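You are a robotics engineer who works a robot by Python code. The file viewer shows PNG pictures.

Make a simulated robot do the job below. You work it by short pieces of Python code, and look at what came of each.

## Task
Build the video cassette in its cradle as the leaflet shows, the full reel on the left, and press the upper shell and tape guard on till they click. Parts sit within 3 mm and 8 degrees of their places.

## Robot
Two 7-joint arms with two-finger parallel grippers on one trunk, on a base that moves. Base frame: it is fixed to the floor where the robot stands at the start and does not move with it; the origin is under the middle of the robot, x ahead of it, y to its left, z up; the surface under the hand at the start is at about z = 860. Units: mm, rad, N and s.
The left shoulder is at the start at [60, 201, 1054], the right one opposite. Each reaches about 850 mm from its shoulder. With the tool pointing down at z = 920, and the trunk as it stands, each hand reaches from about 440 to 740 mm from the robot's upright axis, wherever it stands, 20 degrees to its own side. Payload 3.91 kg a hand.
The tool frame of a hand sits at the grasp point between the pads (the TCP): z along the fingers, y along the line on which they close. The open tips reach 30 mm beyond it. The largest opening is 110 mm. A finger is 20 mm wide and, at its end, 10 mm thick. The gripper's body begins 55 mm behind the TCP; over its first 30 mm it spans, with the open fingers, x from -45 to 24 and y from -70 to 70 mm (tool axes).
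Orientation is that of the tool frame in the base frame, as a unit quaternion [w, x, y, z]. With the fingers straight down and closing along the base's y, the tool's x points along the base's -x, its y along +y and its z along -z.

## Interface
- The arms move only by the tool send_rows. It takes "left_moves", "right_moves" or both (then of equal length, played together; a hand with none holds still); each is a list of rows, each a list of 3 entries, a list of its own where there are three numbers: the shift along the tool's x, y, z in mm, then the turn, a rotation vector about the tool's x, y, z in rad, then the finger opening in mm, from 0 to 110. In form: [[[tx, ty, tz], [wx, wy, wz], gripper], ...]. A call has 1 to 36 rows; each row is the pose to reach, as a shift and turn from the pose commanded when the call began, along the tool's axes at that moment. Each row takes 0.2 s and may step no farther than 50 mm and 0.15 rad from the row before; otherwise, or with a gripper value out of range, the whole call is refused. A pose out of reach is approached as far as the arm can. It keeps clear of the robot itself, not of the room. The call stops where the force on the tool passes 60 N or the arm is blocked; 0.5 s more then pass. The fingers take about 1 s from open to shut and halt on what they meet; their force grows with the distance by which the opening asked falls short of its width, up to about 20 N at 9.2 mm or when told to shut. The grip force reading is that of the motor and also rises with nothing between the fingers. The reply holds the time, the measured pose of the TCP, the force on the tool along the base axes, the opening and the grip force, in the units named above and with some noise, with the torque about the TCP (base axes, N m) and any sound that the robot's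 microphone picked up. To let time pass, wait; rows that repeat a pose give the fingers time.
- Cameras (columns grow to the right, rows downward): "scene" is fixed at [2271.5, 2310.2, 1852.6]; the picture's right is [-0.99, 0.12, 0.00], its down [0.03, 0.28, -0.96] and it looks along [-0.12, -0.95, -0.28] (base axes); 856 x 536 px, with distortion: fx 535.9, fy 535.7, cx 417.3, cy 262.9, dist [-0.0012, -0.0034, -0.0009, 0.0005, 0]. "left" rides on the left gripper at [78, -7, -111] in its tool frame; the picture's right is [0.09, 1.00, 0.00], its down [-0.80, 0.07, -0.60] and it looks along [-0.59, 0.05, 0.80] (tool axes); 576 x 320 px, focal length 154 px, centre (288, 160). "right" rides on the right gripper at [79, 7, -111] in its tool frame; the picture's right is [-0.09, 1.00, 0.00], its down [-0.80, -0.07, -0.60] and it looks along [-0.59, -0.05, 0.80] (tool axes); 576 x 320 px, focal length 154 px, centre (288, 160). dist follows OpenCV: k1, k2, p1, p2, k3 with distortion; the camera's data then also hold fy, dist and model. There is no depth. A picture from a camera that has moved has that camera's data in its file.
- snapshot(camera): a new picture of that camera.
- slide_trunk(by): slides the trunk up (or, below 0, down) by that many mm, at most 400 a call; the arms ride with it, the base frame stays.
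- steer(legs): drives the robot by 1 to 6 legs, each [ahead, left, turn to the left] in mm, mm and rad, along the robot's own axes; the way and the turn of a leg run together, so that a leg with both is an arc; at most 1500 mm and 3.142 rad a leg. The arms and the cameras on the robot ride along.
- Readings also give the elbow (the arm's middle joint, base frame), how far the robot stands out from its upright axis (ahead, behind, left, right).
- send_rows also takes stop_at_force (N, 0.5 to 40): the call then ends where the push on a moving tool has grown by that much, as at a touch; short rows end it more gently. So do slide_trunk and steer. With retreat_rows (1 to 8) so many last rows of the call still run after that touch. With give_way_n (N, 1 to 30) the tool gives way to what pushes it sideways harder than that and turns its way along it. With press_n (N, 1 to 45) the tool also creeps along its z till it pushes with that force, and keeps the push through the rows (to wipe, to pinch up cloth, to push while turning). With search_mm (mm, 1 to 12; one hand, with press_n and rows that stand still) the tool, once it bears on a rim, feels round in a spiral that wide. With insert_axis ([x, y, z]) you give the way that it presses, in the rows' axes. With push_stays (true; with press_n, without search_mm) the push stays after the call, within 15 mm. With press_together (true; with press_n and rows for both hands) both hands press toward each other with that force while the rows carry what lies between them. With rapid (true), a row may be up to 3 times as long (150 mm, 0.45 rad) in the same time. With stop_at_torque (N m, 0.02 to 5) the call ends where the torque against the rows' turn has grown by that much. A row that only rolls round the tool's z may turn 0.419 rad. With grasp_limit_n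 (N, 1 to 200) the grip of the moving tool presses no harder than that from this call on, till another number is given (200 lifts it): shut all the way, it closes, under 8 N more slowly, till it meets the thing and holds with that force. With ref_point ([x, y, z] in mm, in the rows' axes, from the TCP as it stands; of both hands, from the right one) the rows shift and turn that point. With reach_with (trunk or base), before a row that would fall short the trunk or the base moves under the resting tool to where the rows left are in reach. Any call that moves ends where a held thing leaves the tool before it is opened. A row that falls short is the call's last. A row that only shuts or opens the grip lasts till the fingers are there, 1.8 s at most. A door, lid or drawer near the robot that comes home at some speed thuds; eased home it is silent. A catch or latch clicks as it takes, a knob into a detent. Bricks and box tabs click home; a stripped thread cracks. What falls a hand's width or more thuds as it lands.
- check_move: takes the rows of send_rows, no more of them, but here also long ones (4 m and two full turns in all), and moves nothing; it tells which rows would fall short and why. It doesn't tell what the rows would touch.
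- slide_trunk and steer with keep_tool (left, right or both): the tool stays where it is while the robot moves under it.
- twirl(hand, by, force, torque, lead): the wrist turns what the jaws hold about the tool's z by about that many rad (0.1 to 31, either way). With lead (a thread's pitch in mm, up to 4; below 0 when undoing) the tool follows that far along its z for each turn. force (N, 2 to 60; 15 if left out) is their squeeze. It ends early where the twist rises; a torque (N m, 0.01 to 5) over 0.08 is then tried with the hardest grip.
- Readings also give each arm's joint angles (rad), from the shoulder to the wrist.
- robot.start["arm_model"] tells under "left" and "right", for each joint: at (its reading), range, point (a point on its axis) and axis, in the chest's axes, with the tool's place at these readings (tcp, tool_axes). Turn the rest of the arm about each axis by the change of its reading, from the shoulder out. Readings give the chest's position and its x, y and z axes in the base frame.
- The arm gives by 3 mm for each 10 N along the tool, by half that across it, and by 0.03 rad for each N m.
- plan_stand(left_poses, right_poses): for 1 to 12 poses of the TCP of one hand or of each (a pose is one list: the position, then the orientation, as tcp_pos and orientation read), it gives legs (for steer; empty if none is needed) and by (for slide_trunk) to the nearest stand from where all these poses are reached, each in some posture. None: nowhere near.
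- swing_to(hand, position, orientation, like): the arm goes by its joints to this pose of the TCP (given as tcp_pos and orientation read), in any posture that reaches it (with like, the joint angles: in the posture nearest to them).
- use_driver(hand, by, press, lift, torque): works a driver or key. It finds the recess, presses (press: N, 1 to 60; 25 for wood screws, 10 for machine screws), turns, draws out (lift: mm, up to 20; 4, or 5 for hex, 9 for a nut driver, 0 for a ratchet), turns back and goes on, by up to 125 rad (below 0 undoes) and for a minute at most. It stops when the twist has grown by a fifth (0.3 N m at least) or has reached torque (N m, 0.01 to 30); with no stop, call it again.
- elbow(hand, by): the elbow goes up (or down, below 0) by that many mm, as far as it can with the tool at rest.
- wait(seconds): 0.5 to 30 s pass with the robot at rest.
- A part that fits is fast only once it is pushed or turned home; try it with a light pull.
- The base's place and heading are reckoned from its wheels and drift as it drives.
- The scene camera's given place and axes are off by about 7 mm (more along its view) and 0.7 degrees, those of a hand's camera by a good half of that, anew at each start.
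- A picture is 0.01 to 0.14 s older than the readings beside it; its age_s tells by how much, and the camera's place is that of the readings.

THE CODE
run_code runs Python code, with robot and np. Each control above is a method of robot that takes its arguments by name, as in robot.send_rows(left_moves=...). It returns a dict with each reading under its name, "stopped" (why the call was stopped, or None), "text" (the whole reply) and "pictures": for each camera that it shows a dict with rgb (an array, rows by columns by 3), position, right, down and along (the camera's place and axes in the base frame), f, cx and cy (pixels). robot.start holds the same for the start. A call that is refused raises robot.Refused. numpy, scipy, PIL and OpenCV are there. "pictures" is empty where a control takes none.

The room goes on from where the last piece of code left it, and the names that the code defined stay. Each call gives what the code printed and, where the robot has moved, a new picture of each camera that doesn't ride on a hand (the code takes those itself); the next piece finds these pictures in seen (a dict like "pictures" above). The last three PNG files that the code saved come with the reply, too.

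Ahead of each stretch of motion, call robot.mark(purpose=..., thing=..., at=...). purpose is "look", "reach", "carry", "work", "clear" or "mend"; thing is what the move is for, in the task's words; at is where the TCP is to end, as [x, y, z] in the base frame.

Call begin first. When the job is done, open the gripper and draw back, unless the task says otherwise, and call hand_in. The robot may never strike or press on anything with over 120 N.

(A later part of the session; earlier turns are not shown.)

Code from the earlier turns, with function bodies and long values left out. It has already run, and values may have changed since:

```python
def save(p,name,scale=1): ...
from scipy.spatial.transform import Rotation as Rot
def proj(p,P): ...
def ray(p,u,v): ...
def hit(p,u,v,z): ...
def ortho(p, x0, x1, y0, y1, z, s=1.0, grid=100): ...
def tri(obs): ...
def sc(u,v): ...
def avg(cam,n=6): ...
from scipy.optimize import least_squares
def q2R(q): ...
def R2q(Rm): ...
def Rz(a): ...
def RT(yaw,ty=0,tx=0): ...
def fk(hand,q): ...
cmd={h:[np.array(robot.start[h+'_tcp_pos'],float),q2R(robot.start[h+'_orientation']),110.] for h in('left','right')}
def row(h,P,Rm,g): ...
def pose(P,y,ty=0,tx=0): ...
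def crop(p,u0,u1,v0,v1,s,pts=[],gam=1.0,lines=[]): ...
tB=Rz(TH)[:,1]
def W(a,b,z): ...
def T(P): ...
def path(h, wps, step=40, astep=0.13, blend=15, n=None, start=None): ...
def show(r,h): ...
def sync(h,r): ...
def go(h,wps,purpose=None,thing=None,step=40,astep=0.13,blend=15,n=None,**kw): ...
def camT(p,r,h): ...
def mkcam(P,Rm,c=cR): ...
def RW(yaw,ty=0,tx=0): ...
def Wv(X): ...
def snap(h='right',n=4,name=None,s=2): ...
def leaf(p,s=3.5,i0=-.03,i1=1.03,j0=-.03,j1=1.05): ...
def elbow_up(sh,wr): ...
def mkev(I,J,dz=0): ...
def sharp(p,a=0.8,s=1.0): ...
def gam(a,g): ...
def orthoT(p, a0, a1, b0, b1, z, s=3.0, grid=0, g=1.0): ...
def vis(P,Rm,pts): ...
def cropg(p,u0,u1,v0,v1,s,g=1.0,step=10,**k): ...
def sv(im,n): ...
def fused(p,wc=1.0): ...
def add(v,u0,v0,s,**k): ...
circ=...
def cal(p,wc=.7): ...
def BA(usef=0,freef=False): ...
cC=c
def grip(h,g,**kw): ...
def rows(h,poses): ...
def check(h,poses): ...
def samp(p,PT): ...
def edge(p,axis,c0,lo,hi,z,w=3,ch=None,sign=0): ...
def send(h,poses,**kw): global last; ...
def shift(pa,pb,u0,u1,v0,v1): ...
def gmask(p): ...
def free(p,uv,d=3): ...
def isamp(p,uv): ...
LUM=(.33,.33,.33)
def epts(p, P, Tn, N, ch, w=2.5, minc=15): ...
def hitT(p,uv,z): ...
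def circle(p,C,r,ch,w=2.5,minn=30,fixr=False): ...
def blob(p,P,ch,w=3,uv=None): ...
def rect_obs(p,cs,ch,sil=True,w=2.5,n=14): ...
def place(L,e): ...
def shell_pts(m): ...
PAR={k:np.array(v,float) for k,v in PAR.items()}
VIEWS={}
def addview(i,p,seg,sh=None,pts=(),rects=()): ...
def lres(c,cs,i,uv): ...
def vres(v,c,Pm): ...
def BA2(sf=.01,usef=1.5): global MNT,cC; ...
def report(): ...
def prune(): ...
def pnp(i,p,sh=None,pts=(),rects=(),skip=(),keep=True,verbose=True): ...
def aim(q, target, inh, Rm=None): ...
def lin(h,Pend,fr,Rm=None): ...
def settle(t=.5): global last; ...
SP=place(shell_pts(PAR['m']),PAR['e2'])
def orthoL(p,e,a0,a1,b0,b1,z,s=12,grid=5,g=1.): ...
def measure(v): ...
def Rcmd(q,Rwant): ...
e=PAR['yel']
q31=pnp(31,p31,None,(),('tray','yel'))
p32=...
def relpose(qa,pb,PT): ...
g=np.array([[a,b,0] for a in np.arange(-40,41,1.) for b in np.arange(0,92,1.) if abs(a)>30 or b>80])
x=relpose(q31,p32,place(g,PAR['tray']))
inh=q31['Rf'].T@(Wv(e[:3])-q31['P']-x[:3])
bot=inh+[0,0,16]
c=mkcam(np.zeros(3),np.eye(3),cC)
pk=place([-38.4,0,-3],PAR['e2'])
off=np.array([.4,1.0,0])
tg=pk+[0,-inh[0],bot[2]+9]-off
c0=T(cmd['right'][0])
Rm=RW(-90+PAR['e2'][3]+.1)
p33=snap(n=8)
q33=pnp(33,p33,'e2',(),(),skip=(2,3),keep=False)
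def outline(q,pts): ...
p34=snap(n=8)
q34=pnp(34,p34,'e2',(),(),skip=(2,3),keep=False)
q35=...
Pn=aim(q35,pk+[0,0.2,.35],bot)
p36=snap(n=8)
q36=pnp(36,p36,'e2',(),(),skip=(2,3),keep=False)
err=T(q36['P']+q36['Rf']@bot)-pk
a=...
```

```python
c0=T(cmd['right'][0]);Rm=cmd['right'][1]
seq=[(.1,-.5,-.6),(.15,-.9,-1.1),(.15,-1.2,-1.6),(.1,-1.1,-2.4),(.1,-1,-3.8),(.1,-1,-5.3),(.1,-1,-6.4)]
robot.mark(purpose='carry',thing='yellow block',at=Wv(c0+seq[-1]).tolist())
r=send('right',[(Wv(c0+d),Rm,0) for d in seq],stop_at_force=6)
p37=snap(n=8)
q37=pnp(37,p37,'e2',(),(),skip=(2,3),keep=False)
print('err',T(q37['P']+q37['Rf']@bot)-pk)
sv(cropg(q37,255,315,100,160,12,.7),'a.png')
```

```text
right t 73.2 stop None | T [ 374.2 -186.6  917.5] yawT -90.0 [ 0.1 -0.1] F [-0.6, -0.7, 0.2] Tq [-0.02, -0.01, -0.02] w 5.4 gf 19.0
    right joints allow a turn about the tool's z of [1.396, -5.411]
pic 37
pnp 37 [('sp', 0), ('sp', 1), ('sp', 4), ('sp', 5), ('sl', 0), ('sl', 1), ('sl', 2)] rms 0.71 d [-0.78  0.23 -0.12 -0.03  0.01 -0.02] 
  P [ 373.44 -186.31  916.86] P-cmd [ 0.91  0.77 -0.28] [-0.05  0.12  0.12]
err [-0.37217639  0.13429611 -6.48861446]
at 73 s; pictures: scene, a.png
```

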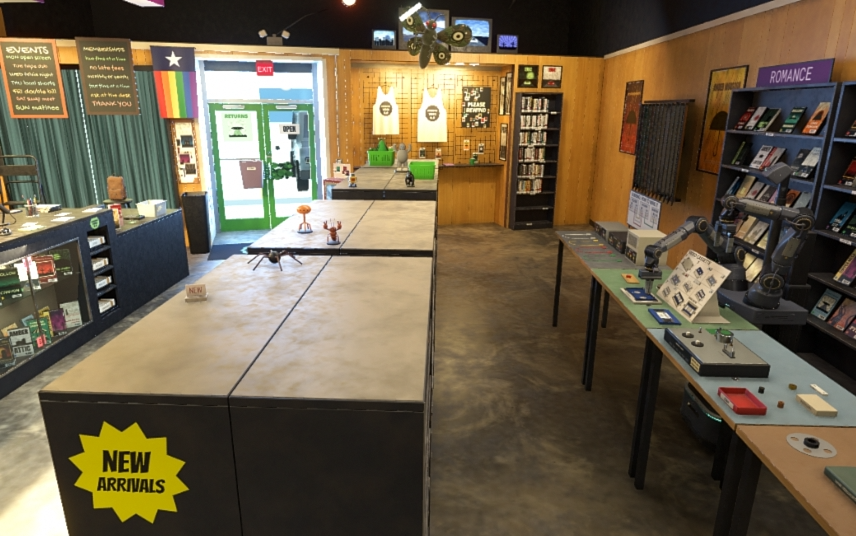

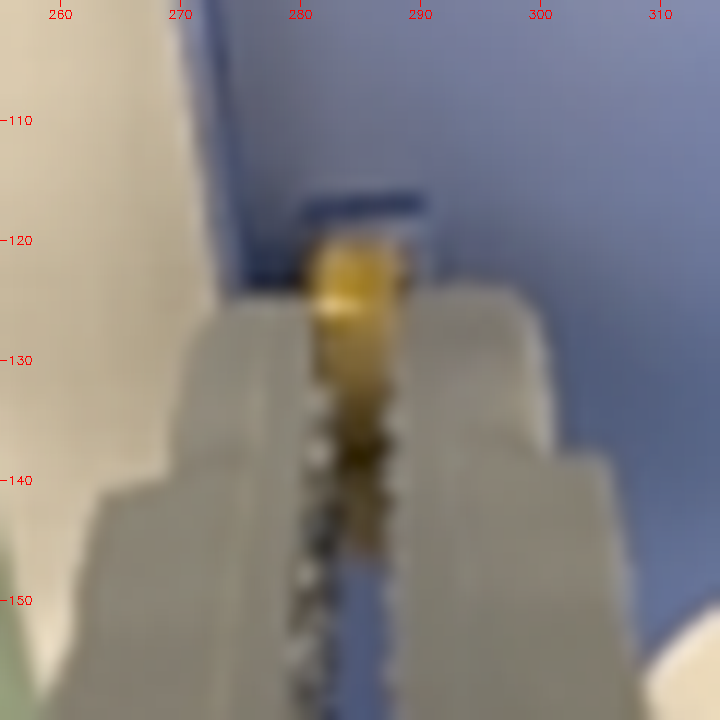

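```python
c0=T(cmd['right'][0])
robot.mark(purpose='clear',thing='yellow block',at=W(c0[0],c0[1],955).tolist())
r=grip('right',22)
p38=snap(n=8);sv(cropg(p38,245,335,100,180,8,.7),'a.png')
def lockpose():
    k1,k2=PAR['k1'],PAR['k2'];m=(k1+k2)/2;d=k2-k1;return m,np.degrees(np.arctan2(d[1],d[0]))-90
m,yl=lockpose();print(m,yl)
Rg=RW(yl,-12);nose=-Rz(yl)[:,0]
Pg=Wv(m+4.5*nose+[0,0,-8])-Rg@[0,0,30];off=Wv([.8,.6,-.8])-Wv([0,0,0])
r=go('right',[(W(c0[0],c0[1],958),None,24),(Pg-off+[0,15,55],RW(yl-5,-11),44),(Pg-off+[0,0,26],Rg,44)],'reach','reel lock',blend=15,step=40)
p39=snap(n=8)
q39=pnp(39,p39,None,('k1','k2'),('tray',))
sv(cropg(q39,215,365,70,190,8,1,pts=[Wv(PAR['k1']),Wv(PAR['k2'])]),'b.png')
```

```text
right t 74.0 stop None | T [ 374.4 -186.9  917.7] yawT -90.0 [ 0.2 -0.1] F [-0.1, -0.1, -0.5] Tq [-0.04, -0.02, -0.02] w 22.1 gf 0.1
    left_mean force [0.1, 0.06, -0.09]
    right_mean force [0.18, -0.07, -0.01]
    right joints allow a turn about the tool's z of [1.396, -5.411]
pic 38
[ 362.36946863 -525.79085349  880.05488068] 48.901526391002164
right t 79.3 stop None | T [ 353.3 -534.5  926.8] yawT 49.4 [-9.   7.5] F [-0.3, -0.9, -0.1] Tq [0.01, 0.02, -0.02] w 42.4 gf 0.0
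    right joints allow a turn about the tool's z of [4.712, -2.269]
pic 39
pnp 39 [('pt', 'k1'), ('pt', 'k2'), ('tray', 1), ('tray', 2)] rms 0.20 d [ 0.19 -0.96  0.01 -0.01 -0.01  0.01] 
  P [ 354.77 -535.35  927.12] P-cmd [ 0.26 -0.87 -1.08] [-0.17  0.28 -0.08]
at 79 s; pictures: scene, a.png, b.png
```

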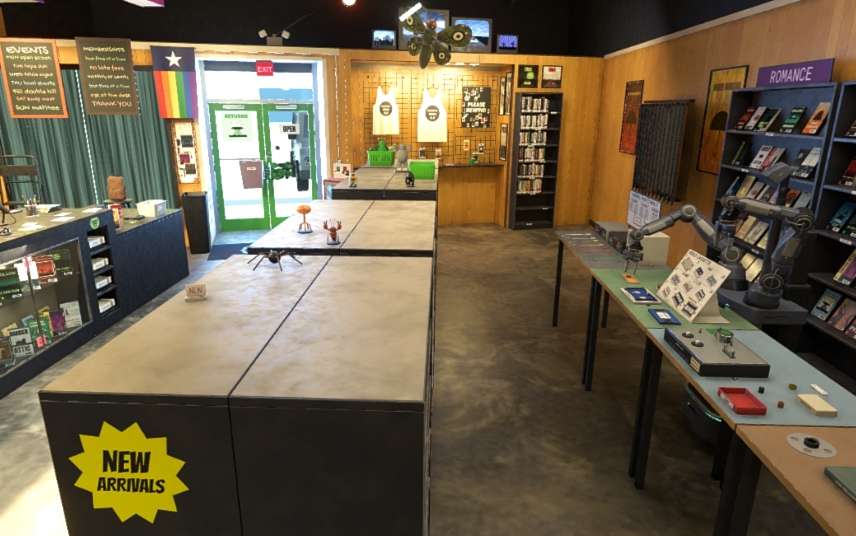

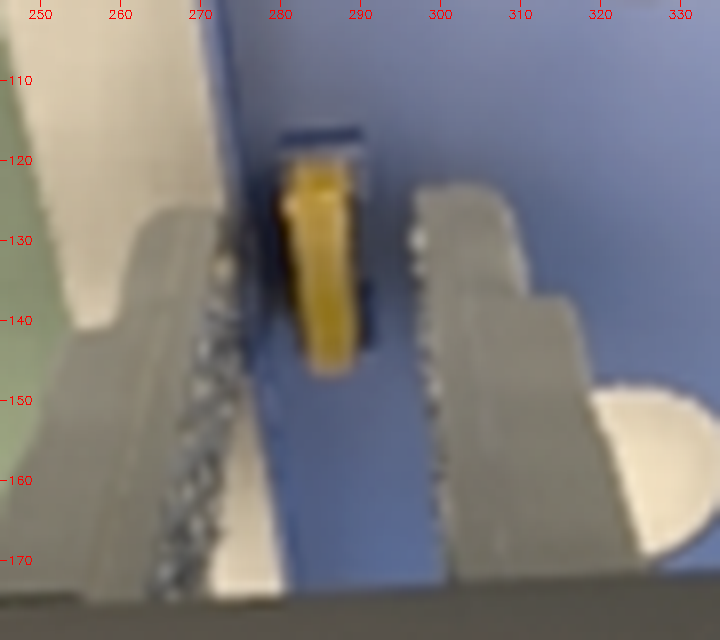

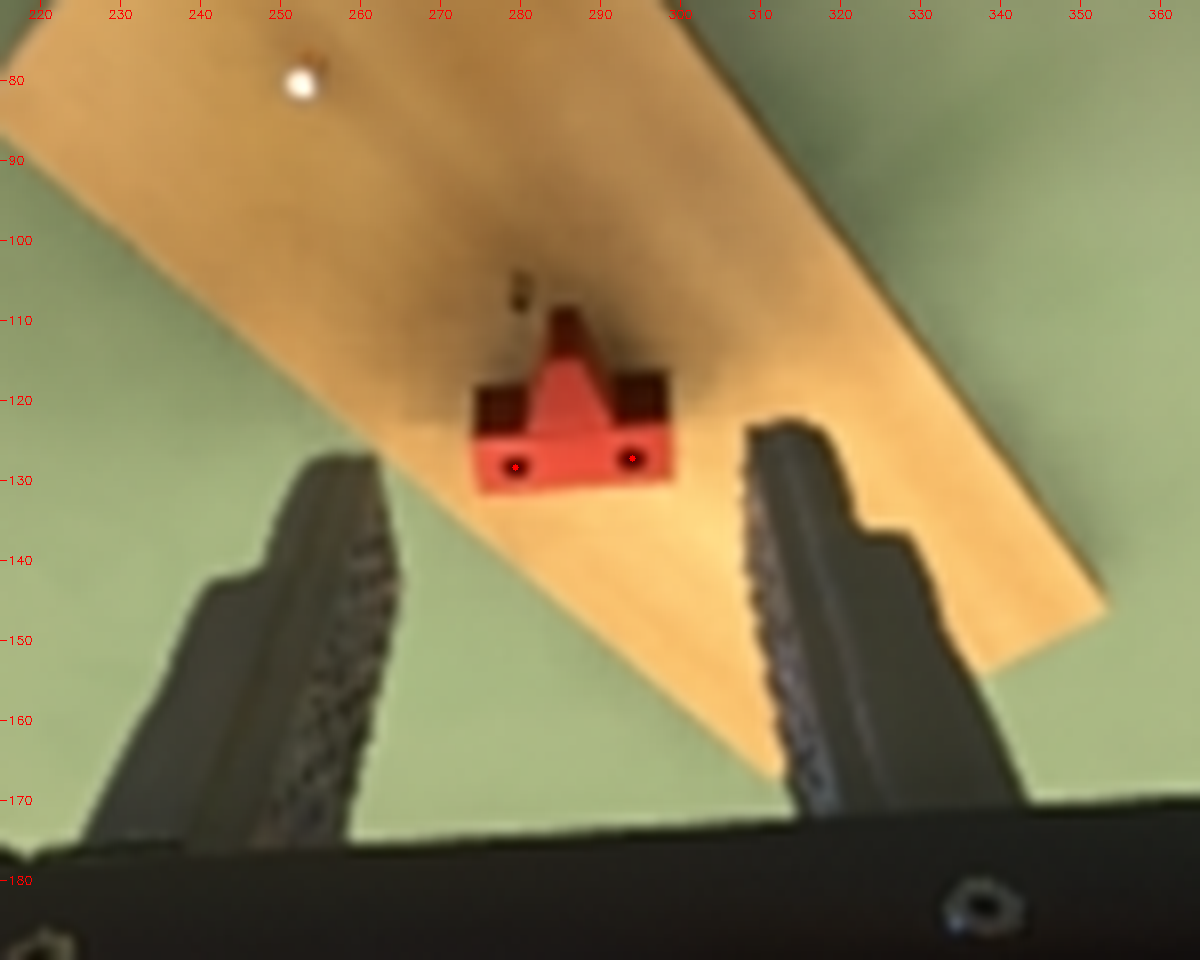

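```python
Pn=Pg-(q39['P']-cmd['right'][0])*.6-off*.4
r=go('right',[(Pn,Rg,39)],'reach','reel lock',step=10)
p40=snap(n=8)
q40=pnp(40,p40,None,('k1','k2'),('tray',))
inh=q40['Rf'].T@(Wv(m)-q40['P']);want=Rg.T@(Wv(m)-Pg);print('in tool',inh,want)
a=cropg(p40,245,335,100,180,8,.8)
if abs(inh-want).max()<2 and sum(o[0]=='pt' for o in VIEWS[40]['O'])==2:
    r=grip('right',0,grasp_limit_n=18)
    p41=snap(n=8);q41=pnp(41,p41,None,(),('tray',),keep=False)
    a=np.hstack([a,cropg(p41,245,335,100,180,8,.8)])
    prune();BA2();m,yl=lockpose();print(m,yl,PAR['tray'],PAR['e2']);SP=place(shell_pts(PAR['m']),PAR['e2'])
    g=np.array([[a_,b,0] for a_ in np.arange(-40,41,1.) for b in np.arange(-92,92,1.) if abs(a_)>30 or abs(b)>80])
    x=relpose(q40,p41,place(g,PAR['tray']));print(x.round(2))
    P_=q40['P']+x[:3];R_=Rot.from_rotvec(np.radians(x[3:6])).as_matrix()@q40['Rf'];q41.update(mkcam(P_,R_,cC),P=P_,Rf=R_)
    kuv=[blob(q41,PAR[k],(-1,0,0),3) for k in('k1','k2')];print(kuv,[o for o in VIEWS[40]['O'] if o[0]=='pt'])
sv(a,'a.png')
```

```text
right t 80.7 stop None | T [ 355.2 -532.6  900.7] yawT 49.3 [-9.5  7.5] F [0.0, 1.0, 0.1] Tq [0.01, -0.01, -0.01] w 39.6 gf 0.1
    right joints allow a turn about the tool's z of [4.712, -2.269]
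pic 40
pnp 40 [('pt', 'k1'), ('pt', 'k2'), ('tray', 1), ('tray', 2), ('tray', 3)] rms 0.25 d [-0.68 -0.73  0.24 -0.01  0.01  0.01] 
  P [ 355.32 -533.4   901.21] P-cmd [ 0.48  0.2  -1.15] [-0.23 -0.19 -0.17]
in tool [-5.74331077 -0.17165163 22.85453047] [-6.06495773  0.         23.1104218 ]
right t 81.9 stop None | T [ 355.  -532.8  901. ] yawT 49.4 [-9.4  7.6] F [0.2, -0.5, 0.2] Tq [-0.02, 0.0, 0.0] w 27.1 gf 18.3
    left_mean force [0.13, 0.1, 0.03]
    right_mean force [-0.28, -0.41, -0.06]
    right joints allow a turn about the tool's z of [4.712, -2.269]
pic 41
pnp 41 [('tray', 1), ('tray', 2), ('tray', 3)] rms 0.23 d [-0.58 -1.17  0.14  0.01  0.01 -0.01] 
  P [ 355.27 -533.96  901.36] P-cmd [ 0.44 -0.36 -1.01] [-0.13 -0.05 -0.14]
mount [-7.91  1.53  1.61 -0.23  0.1  -0.46  0.  ] [0.22 0.23 0.65 0.05 0.05 0.05 0.01] cost 172.98447796046997 1197
[ 362.34539758 -525.62742916  880.46293059] 48.88014880606141 [ 355.33883303 -518.05221377  866.51170012   -5.33434643   35.08395196   85.15809994] [ 412.05578317 -186.72149431  885.27820383   -0.16798052]
[-0.32 -0.52  0.21  0.07  0.03 -0.04  0.01 -0.18]
[array([277.91887912, 143.21244448]), array([294.4224042 , 142.17486921])] [('pt', 'k1', array([277.96037868, 142.93413397])), ('pt', 'k2', array([294.09408219, 141.85871167]))]
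at 82 s; pictures: scene, a.png
```

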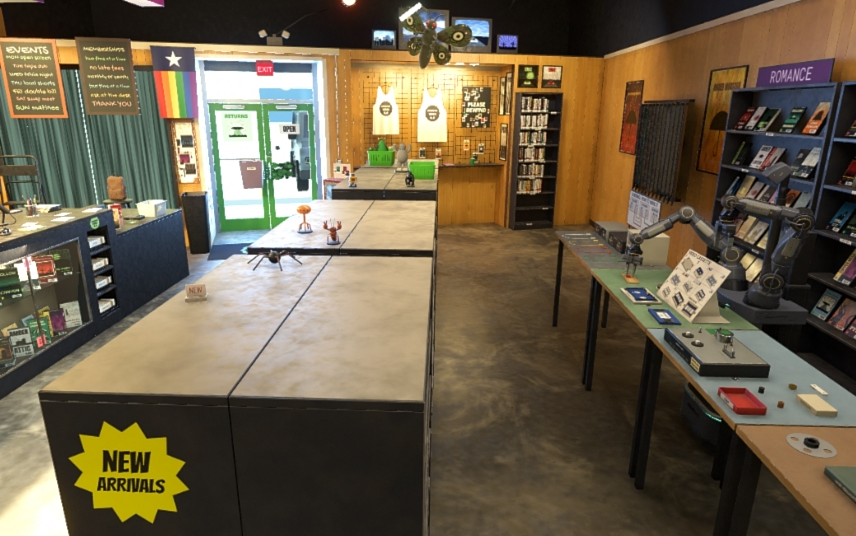

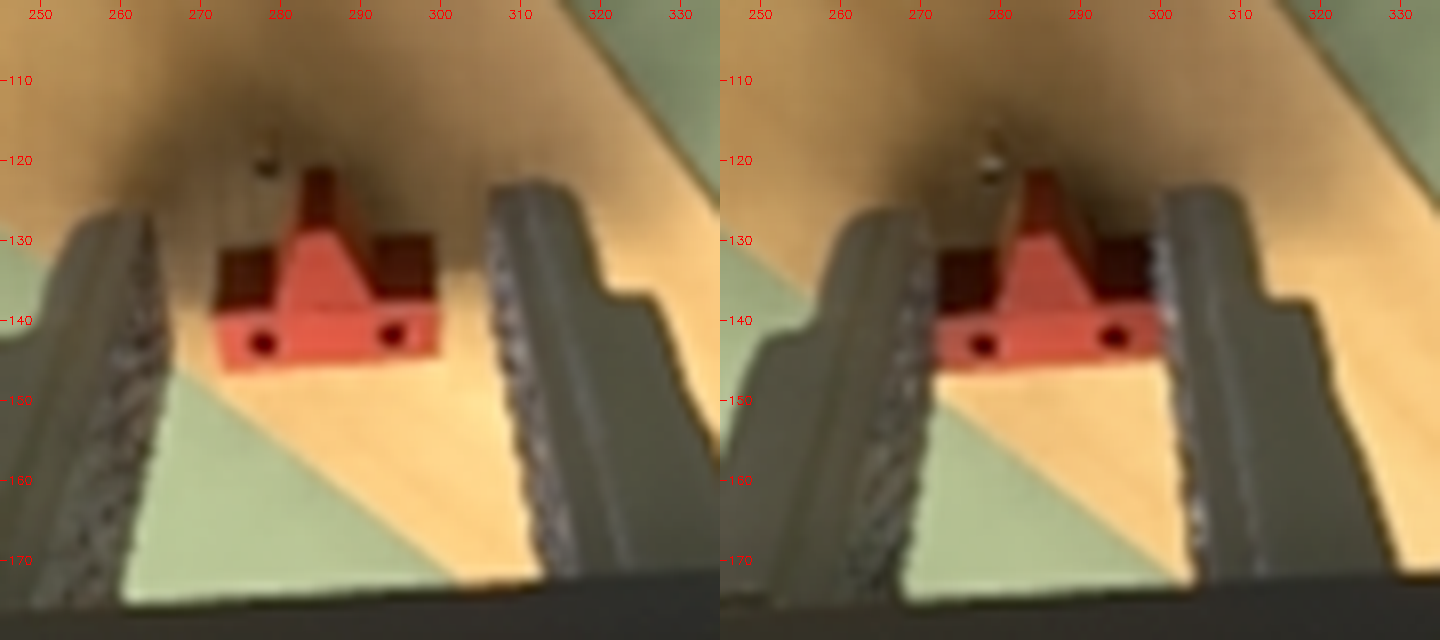

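```python
H=hitT(q41,np.array(kuv),PAR['k1'][2]);d=H[1]-H[0];yl=np.degrees(np.arctan2(d[1],d[0]))-90;print(H,yl)
bot=q41['Rf'].T@(Wv(H.mean(0)-[0,0,14])-q41['P']);print(bot)
lp=SP[4:6].mean(0)
Rm=Rz(PAR['e2'][3]-yl)@cmd['right'][1]
off=Wv([.7,.7,-.3])-Wv([0,0,0])
Pt=Wv(lp+[0,0,9])-Rm@bot-off;c0=cmd['right'][0]
r=go('right',[(c0+[0,0,45],None,0),(Pt+[0,0,22]-35*tB,Rm,0),(Pt,None,0)],'carry','reel lock',blend=12,step=35)
print(r['right_joint angles'],T(r['right_elbow']))
p42=snap(n=8)
q42=pnp(42,p42,'e2',(),(),skip=(2,3,4,5),keep=False)
bar=q41['Rf'].T@(Wv(H[1])-Wv(H[0]))
def lerr(q):
    d=T(q['Rf']@bar)-T(np.zeros(3));return T(q['P']+q['Rf']@bot)-lp,np.degrees(np.arctan2(d[1],d[0]))-90-PAR['e2'][3]
print('err',lerr(q42),[blob(q42,None,(-1,0,0),3,u) for u in kuv])
sv(cropg(q42,245,335,100,180,10,.7),'a.png')
sv(cropg(q42,150,430,10,190,5,.8,pts=list(Wv(SP))),'b.png')
```

```text
[[ 368.54742432 -531.08134994  880.46758559]
 [ 356.34890687 -520.26402122  880.46758559]] 48.43422063779175
[-3.15249591 -0.10273488 36.38445733]
right t 85.5 stop None | T [ 443.4 -185.2  932.5] yawT 0.1 [-11.8  -1.8] F [-0.4, 0.0, 1.2] Tq [-0.03, -0.01, -0.01] w 27.1 gf 17.3
    right joints allow a turn about the tool's z of [2.793, -3.665]
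[-0.379, 1.14, -0.021, 0.876, -0.426, 1.086, 0.515] [ 132.59802871 -325.57475596 1225.7       ]
pic 42
pnp 42 [('sp', 0), ('sp', 1), ('sl', 1), ('sl', 2), ('sl', 3)] rms 1.27 d [-0.51  0.91 -0.67  0.06  0.04 -0.03] 
  P [ 441.95 -185.56  931.84] P-cmd [ 0.53  1.93 -0.65] [0.3  0.14 0.04]
err (array([-0.28988711,  1.40297722,  8.61764196]), np.float64(0.25025843261508784)) [array([278.2508813 , 143.27601641]), array([294.47768007, 142.22996092])]
at 86 s; pictures: scene, a.png, b.png
```

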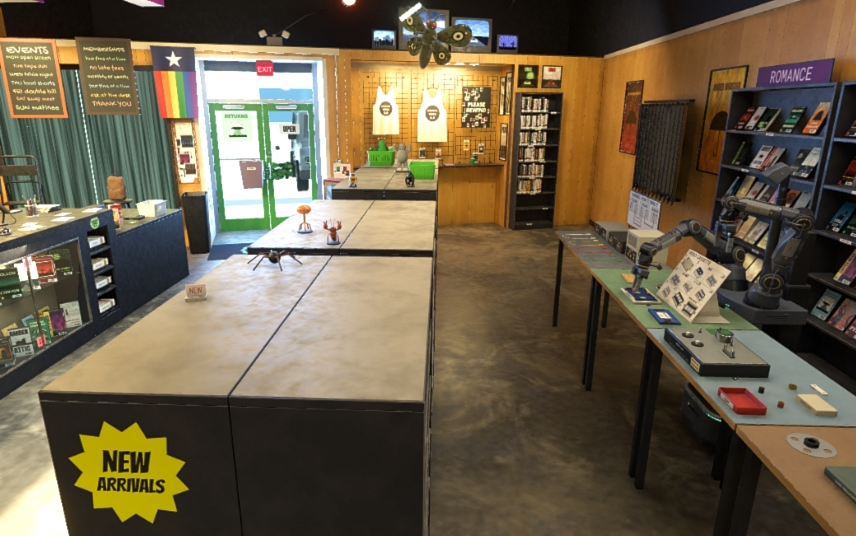

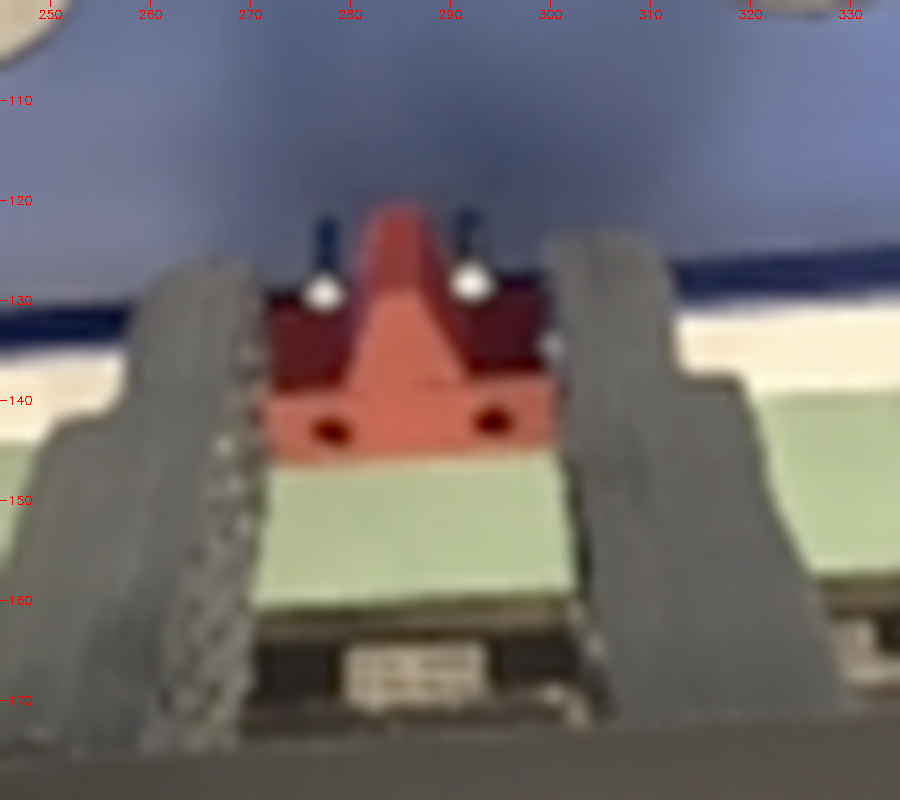

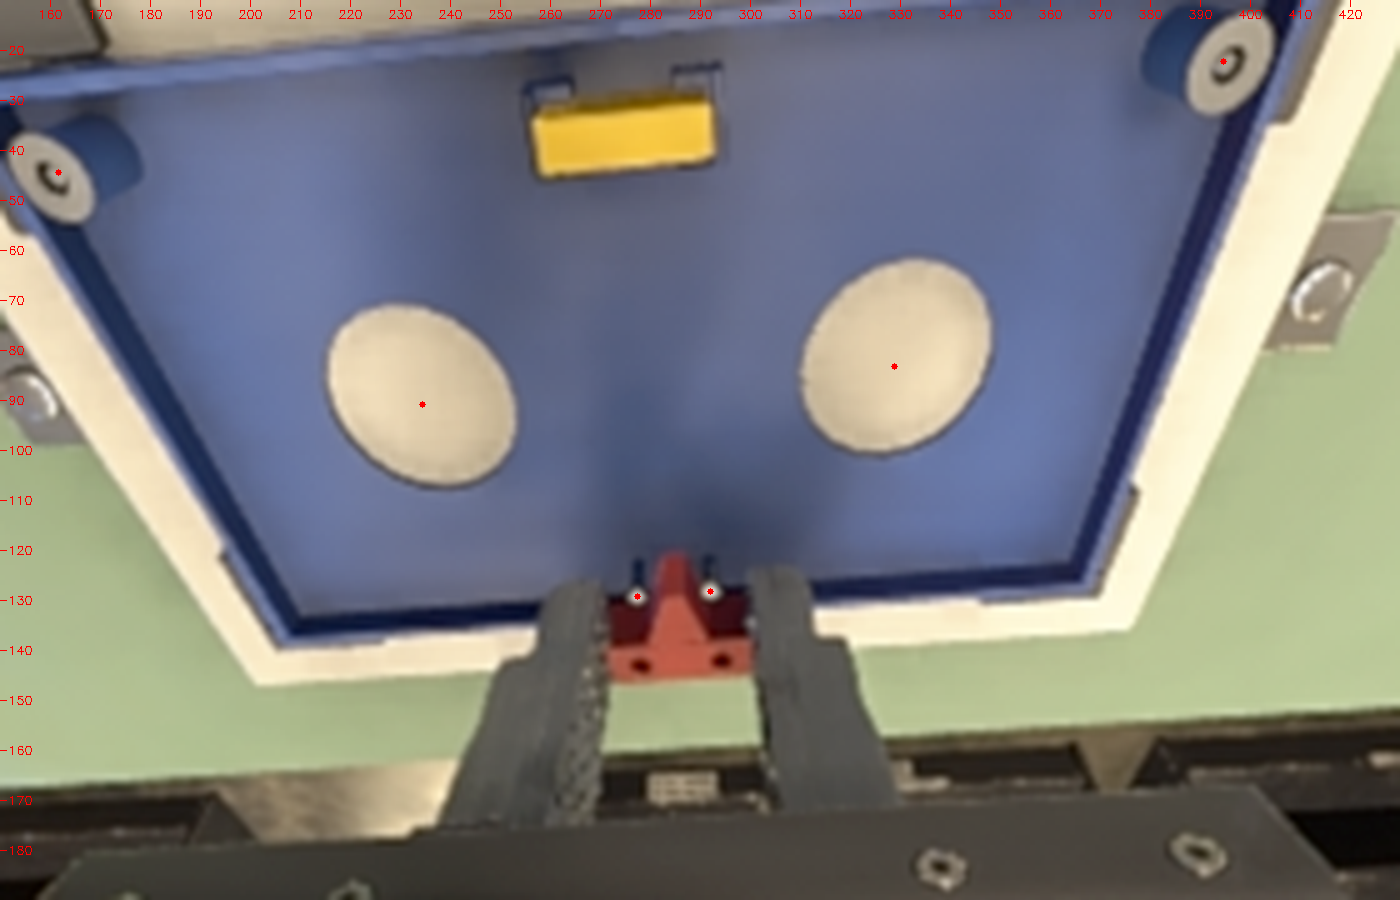

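```python
def Wd(d): return Wv(np.array(d,float))-Wv([0,0,0.])
def aim2(q,target,pt,off,Rm=None):
    Rm=cmd['right'][1] if Rm is None else Rm
    return Wv(np.array(target,float))-q['Rf']@cmd['right'][1].T@Rm@pt-Wd(off)
bot[1]=0
Rm=Rz(-.25)@cmd['right'][1]
r=go('right',[(aim2(q42,lp+[0,0,1.3],bot,[.6,1.1,-.5],Rm),Rm,0)],'carry','reel lock',step=3)
p43=snap(n=8)
q43=pnp(43,p43,'e2',(),(),skip=(2,3,4,5),keep=False)
err,ey=lerr(q43);print('err',err,ey)
a=cropg(q43,255,315,100,160,12,.7)
if abs(err[:2]).max()<1.0:
    o=(T(q43['P'])-T(cmd['right'][0]))*.6+.4*np.array([.7,.8,-.4])
    Pe=aim2(q43,[lp[0],lp[1],876.0],bot,o)
    r=send('right',lin('right',Pe,[.08,.16,.25,.36,.5,.68,.86,1]),stop_at_force=5)
    p44=snap(n=8)
    q44=pnp(44,p44,'e2',(),(),skip=(2,3,4,5),keep=False)
    print('err',lerr(q44),[blob(q44,None,(-1,0,0),3,u) for u in kuv])
    a=np.hstack([a,cropg(q44,255,315,100,160,12,.7)])
sv(a,'a.png')
```

```text
right t 86.8 stop None | T [ 441.6 -188.   923.9] yawT -0.3 [-11.6  -1.9] F [0.5, 0.1, 0.0] Tq [0.0, 0.03, 0.06] w 27.1 gf 17.4
    right joints allow a turn about the tool's z of [2.793, -3.665]
pic 43
pnp 43 [('sp', 0), ('sp', 1), ('sl', 1), ('sl', 2), ('sl', 3)] rms 1.24 d [1.39 1.19 0.45 0.02 0.03 0.07] 
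  P [ 442.95 -187.91  924.67] P-cmd [ 1.3   0.21 -0.35] [ 0.12  0.21 -0.08]
err [ 0.68261609 -1.01971363  1.44399229] -0.11763144287975139
at 87 s; pictures: scene, a.png
```

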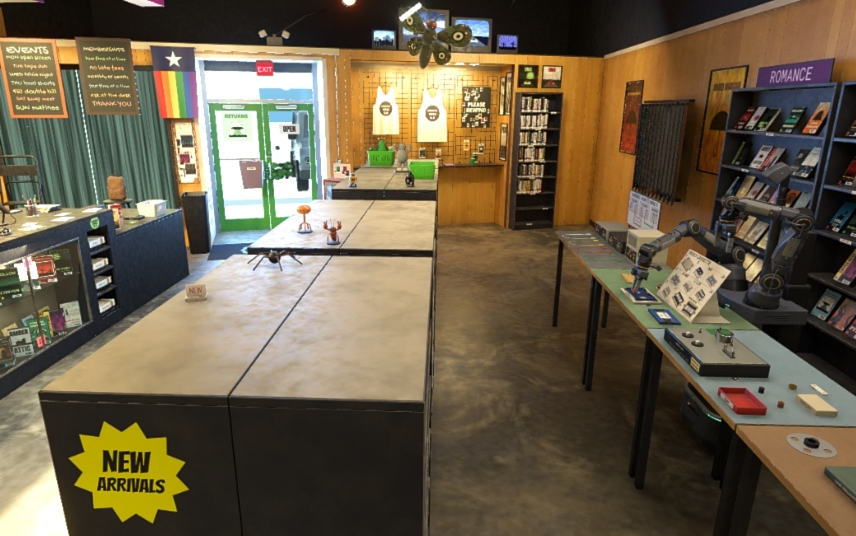

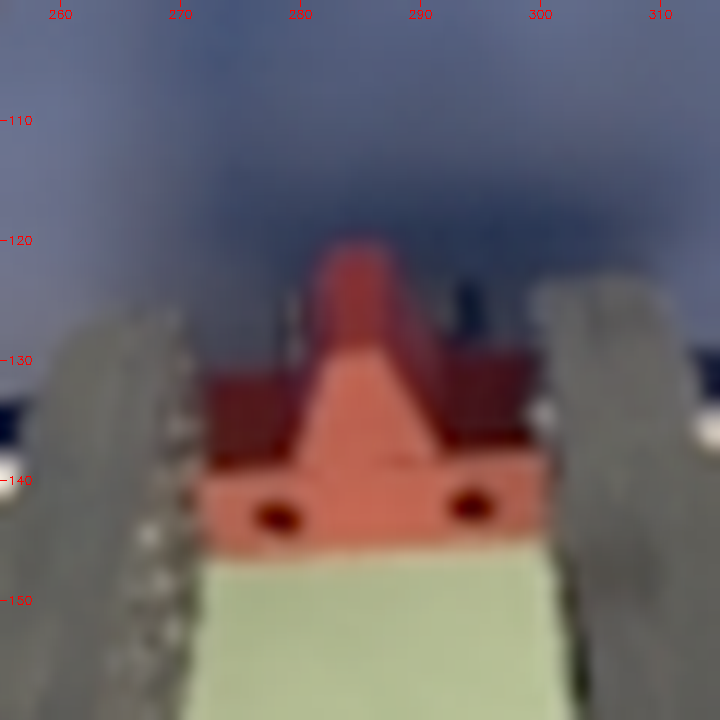

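```python
o=(T(q43['P'])-T(cmd['right'][0]))*.6+.4*np.array([.8,.8,-.4])
Pe=aim2(q43,[lp[0],lp[1],876.0],bot,o)
robot.mark(purpose='carry',thing='reel lock',at=Pe.tolist())
r=send('right',lin('right',Pe,[.06,.14,.23,.34,.49,.68,.86,1]),stop_at_force=5)
p44=snap(n=8)
q44=pnp(44,p44,'e2',(),(),skip=(2,3,4,5),keep=False)
print('err',lerr(q44),[blob(q44,None,(-1,0,0),3,u) for u in kuv])
sv(cropg(q44,255,315,100,160,12,.7),'a.png')
```

```text
right t 88.9 stop None | T [ 442.5 -184.8  911.3] yawT -0.4 [-11.5  -1.9] F [1.2, 0.0, -0.8] Tq [0.03, 0.0, -0.02] w 27.1 gf 17.4
    right joints allow a turn about the tool's z of [2.793, -3.665]
pic 44
pnp 44 [('sp', 0), ('sp', 1), ('sl', 1), ('sl', 2), ('sl', 3)] rms 1.10 d [-0.37 -0.22  0.17  0.05  0.02 -0.03] 
  P [ 442.26 -186.42  911.24] P-cmd [ 1.1   0.92 -0.11] [ 0.19  0.25 -0.28]
err (array([ -0.03454666,   0.46379367, -12.00171071]), np.float64(-0.31933226285537897)) [array([278.37739536, 143.76874789]), array([294.41603844, 142.25724152])]
at 89 s; pictures: scene, a.png
```

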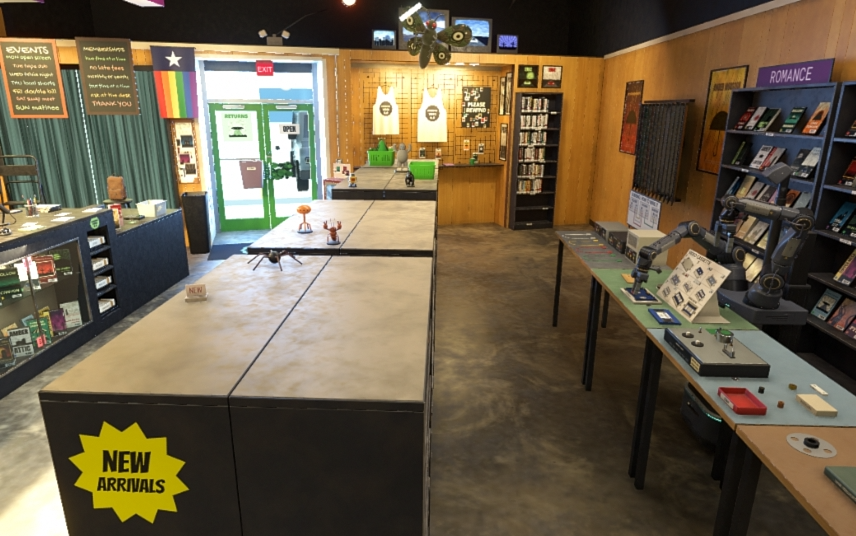

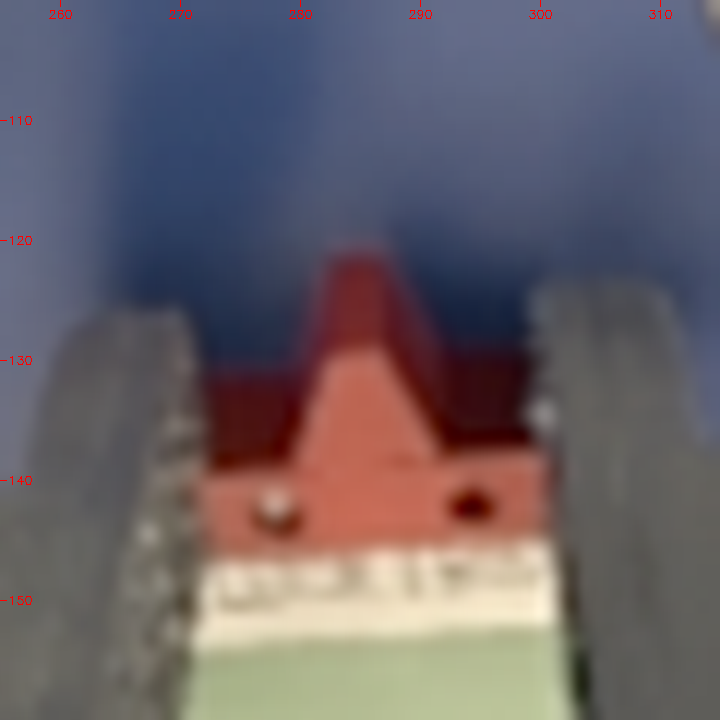

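```python
c0=T(cmd['right'][0])
robot.mark(purpose='clear',thing='reel lock',at=W(c0[0]-5,c0[1],955).tolist())
r=grip('right',42)
p45=snap(n=8);q45=pnp(45,p45,'e2',(),(),skip=(2,3,4,5),keep=False)
sv(orthoT(q45,340,480,-300,-70,889,6,20,.9),'a.png')
def ring(C,r,z): return Wv(np.r_[circ,circ[:1]]*r+[C[0],C[1],z])
F,E=PAR['F'],PAR['E'];print(F,E)
q=VIEWS[13]['q']
sv(np.hstack([crop(q,0,180,0,130,4.5,lines=[ring(C,44,z) for C in(F,E) for z in(861,878)]),crop(q,0,180,0,130,4.5)]),'b.png')
q=VIEWS[1]['q']
sv(np.hstack([crop(q,338,465,65,155,6.2,lines=[ring(C,44,z) for C in(F,E) for z in(861,878)]),crop(q,338,465,65,155,6.2)]),'c.png')
```

```text
right t 89.4 stop None | T [ 441.1 -186.6  912.4] yawT -0.4 [-11.5  -1.9] F [-0.1, -0.1, 0.0] Tq [0.02, 0.0, 0.01] w 42.0 gf 0.0
    left_mean force [-0.19, 0.11, -0.09]
    right_mean force [-0.27, -0.11, 0.05]
    right joints allow a turn about the tool's z of [2.793, -3.665]
pic 45
pnp 45 [('sp', 0), ('sp', 1), ('sl', 1), ('sl', 2), ('sl', 3)] rms 1.12 d [ 0.37  0.29 -0.25  0.04  0.01 -0.01] 
  P [ 442.26 -186.92  911.49] P-cmd [1.1  0.41 0.14] [ 0.17  0.28 -0.26]
[ 217.29900215 -341.87782569  877.91560079] [  81.56785556 -375.09000114  877.90597084]
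at 89 s; pictures: scene, a.png, b.png, c.png
```

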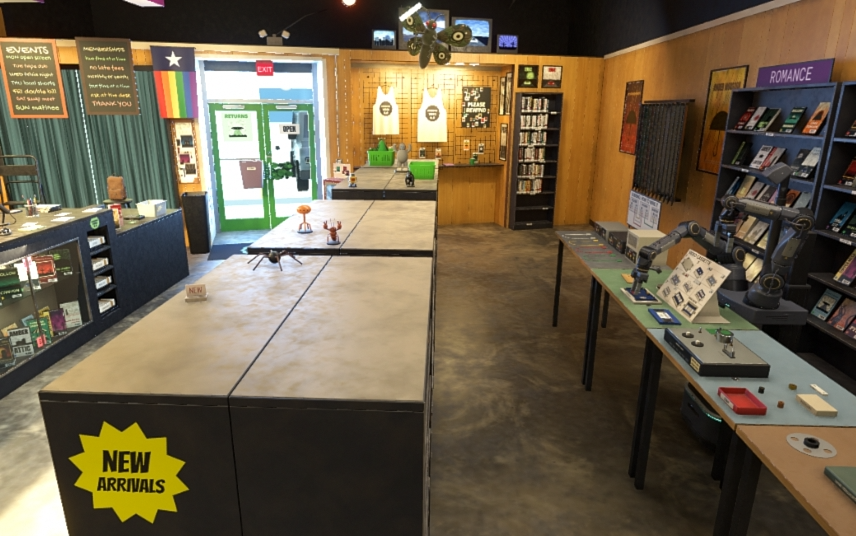

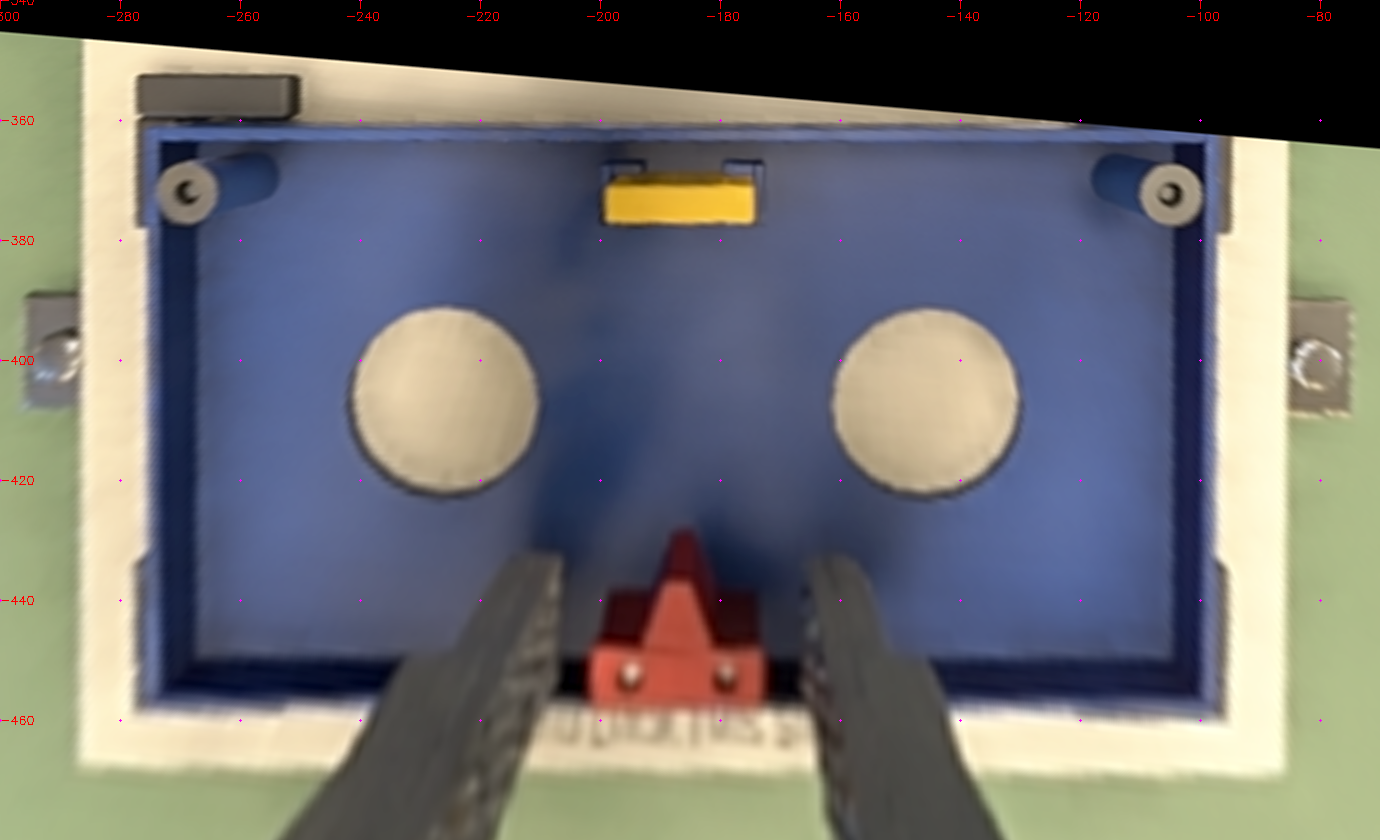

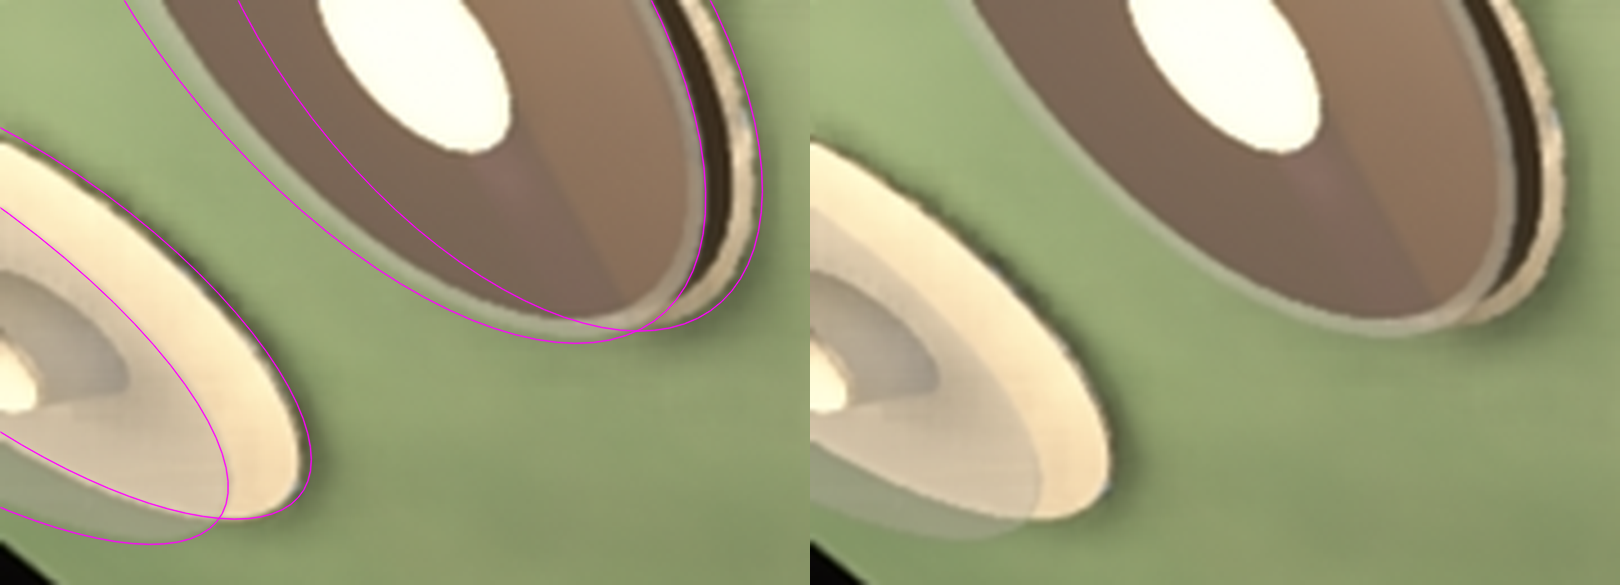

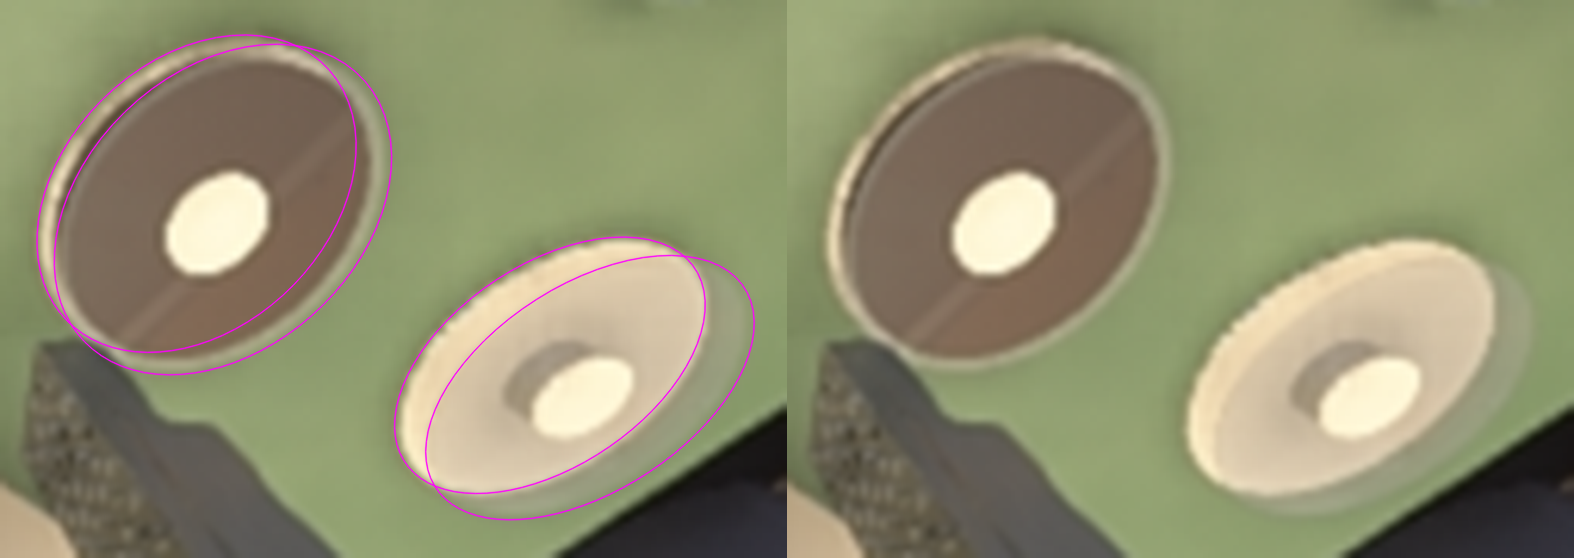

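```python
off=np.array([.5,0,-.8]);tg=np.r_[F[:2],930]-off
r=go('right',[(W(c0[0]-6,c0[1],952),None,44),(W(370,-330,965),RW(55),80),(W(tg[0]+15,tg[1],955),RW(88),102),(W(*tg),RW(90),102)],'reach','full reel',blend=20,step=40)
print(r['right_joint angles'],T(r['right_elbow']))
p46=snap(n=8,name='a.png')
q46=cal(p46,0);print(circle(q46,F,14,LUM),T(q46['P'])-T(cmd['right'][0]))
```

```text
right t 93.0 stop None | T [ 217.  -341.6  931.3] yawT 90.0 [-0.3 -0.2] F [-0.2, -0.6, 0.5] Tq [0.01, 0.0, 0.02] w 101.7 gf 0.1
    right joints allow a turn about the tool's z of [5.411, -2.443]
[0.058, 0.531, 0.309, 1.899, -0.646, 0.92, -0.916] [  19.28999296 -491.23431359 1327.3       ]
pic 46
(array([ 217.45038561, -342.42710504,  877.91560079]), np.float64(13.169532374937962), 72) [ 0.53401368 -0.57697829  0.56832456]
at 93 s; pictures: scene, a.png
```

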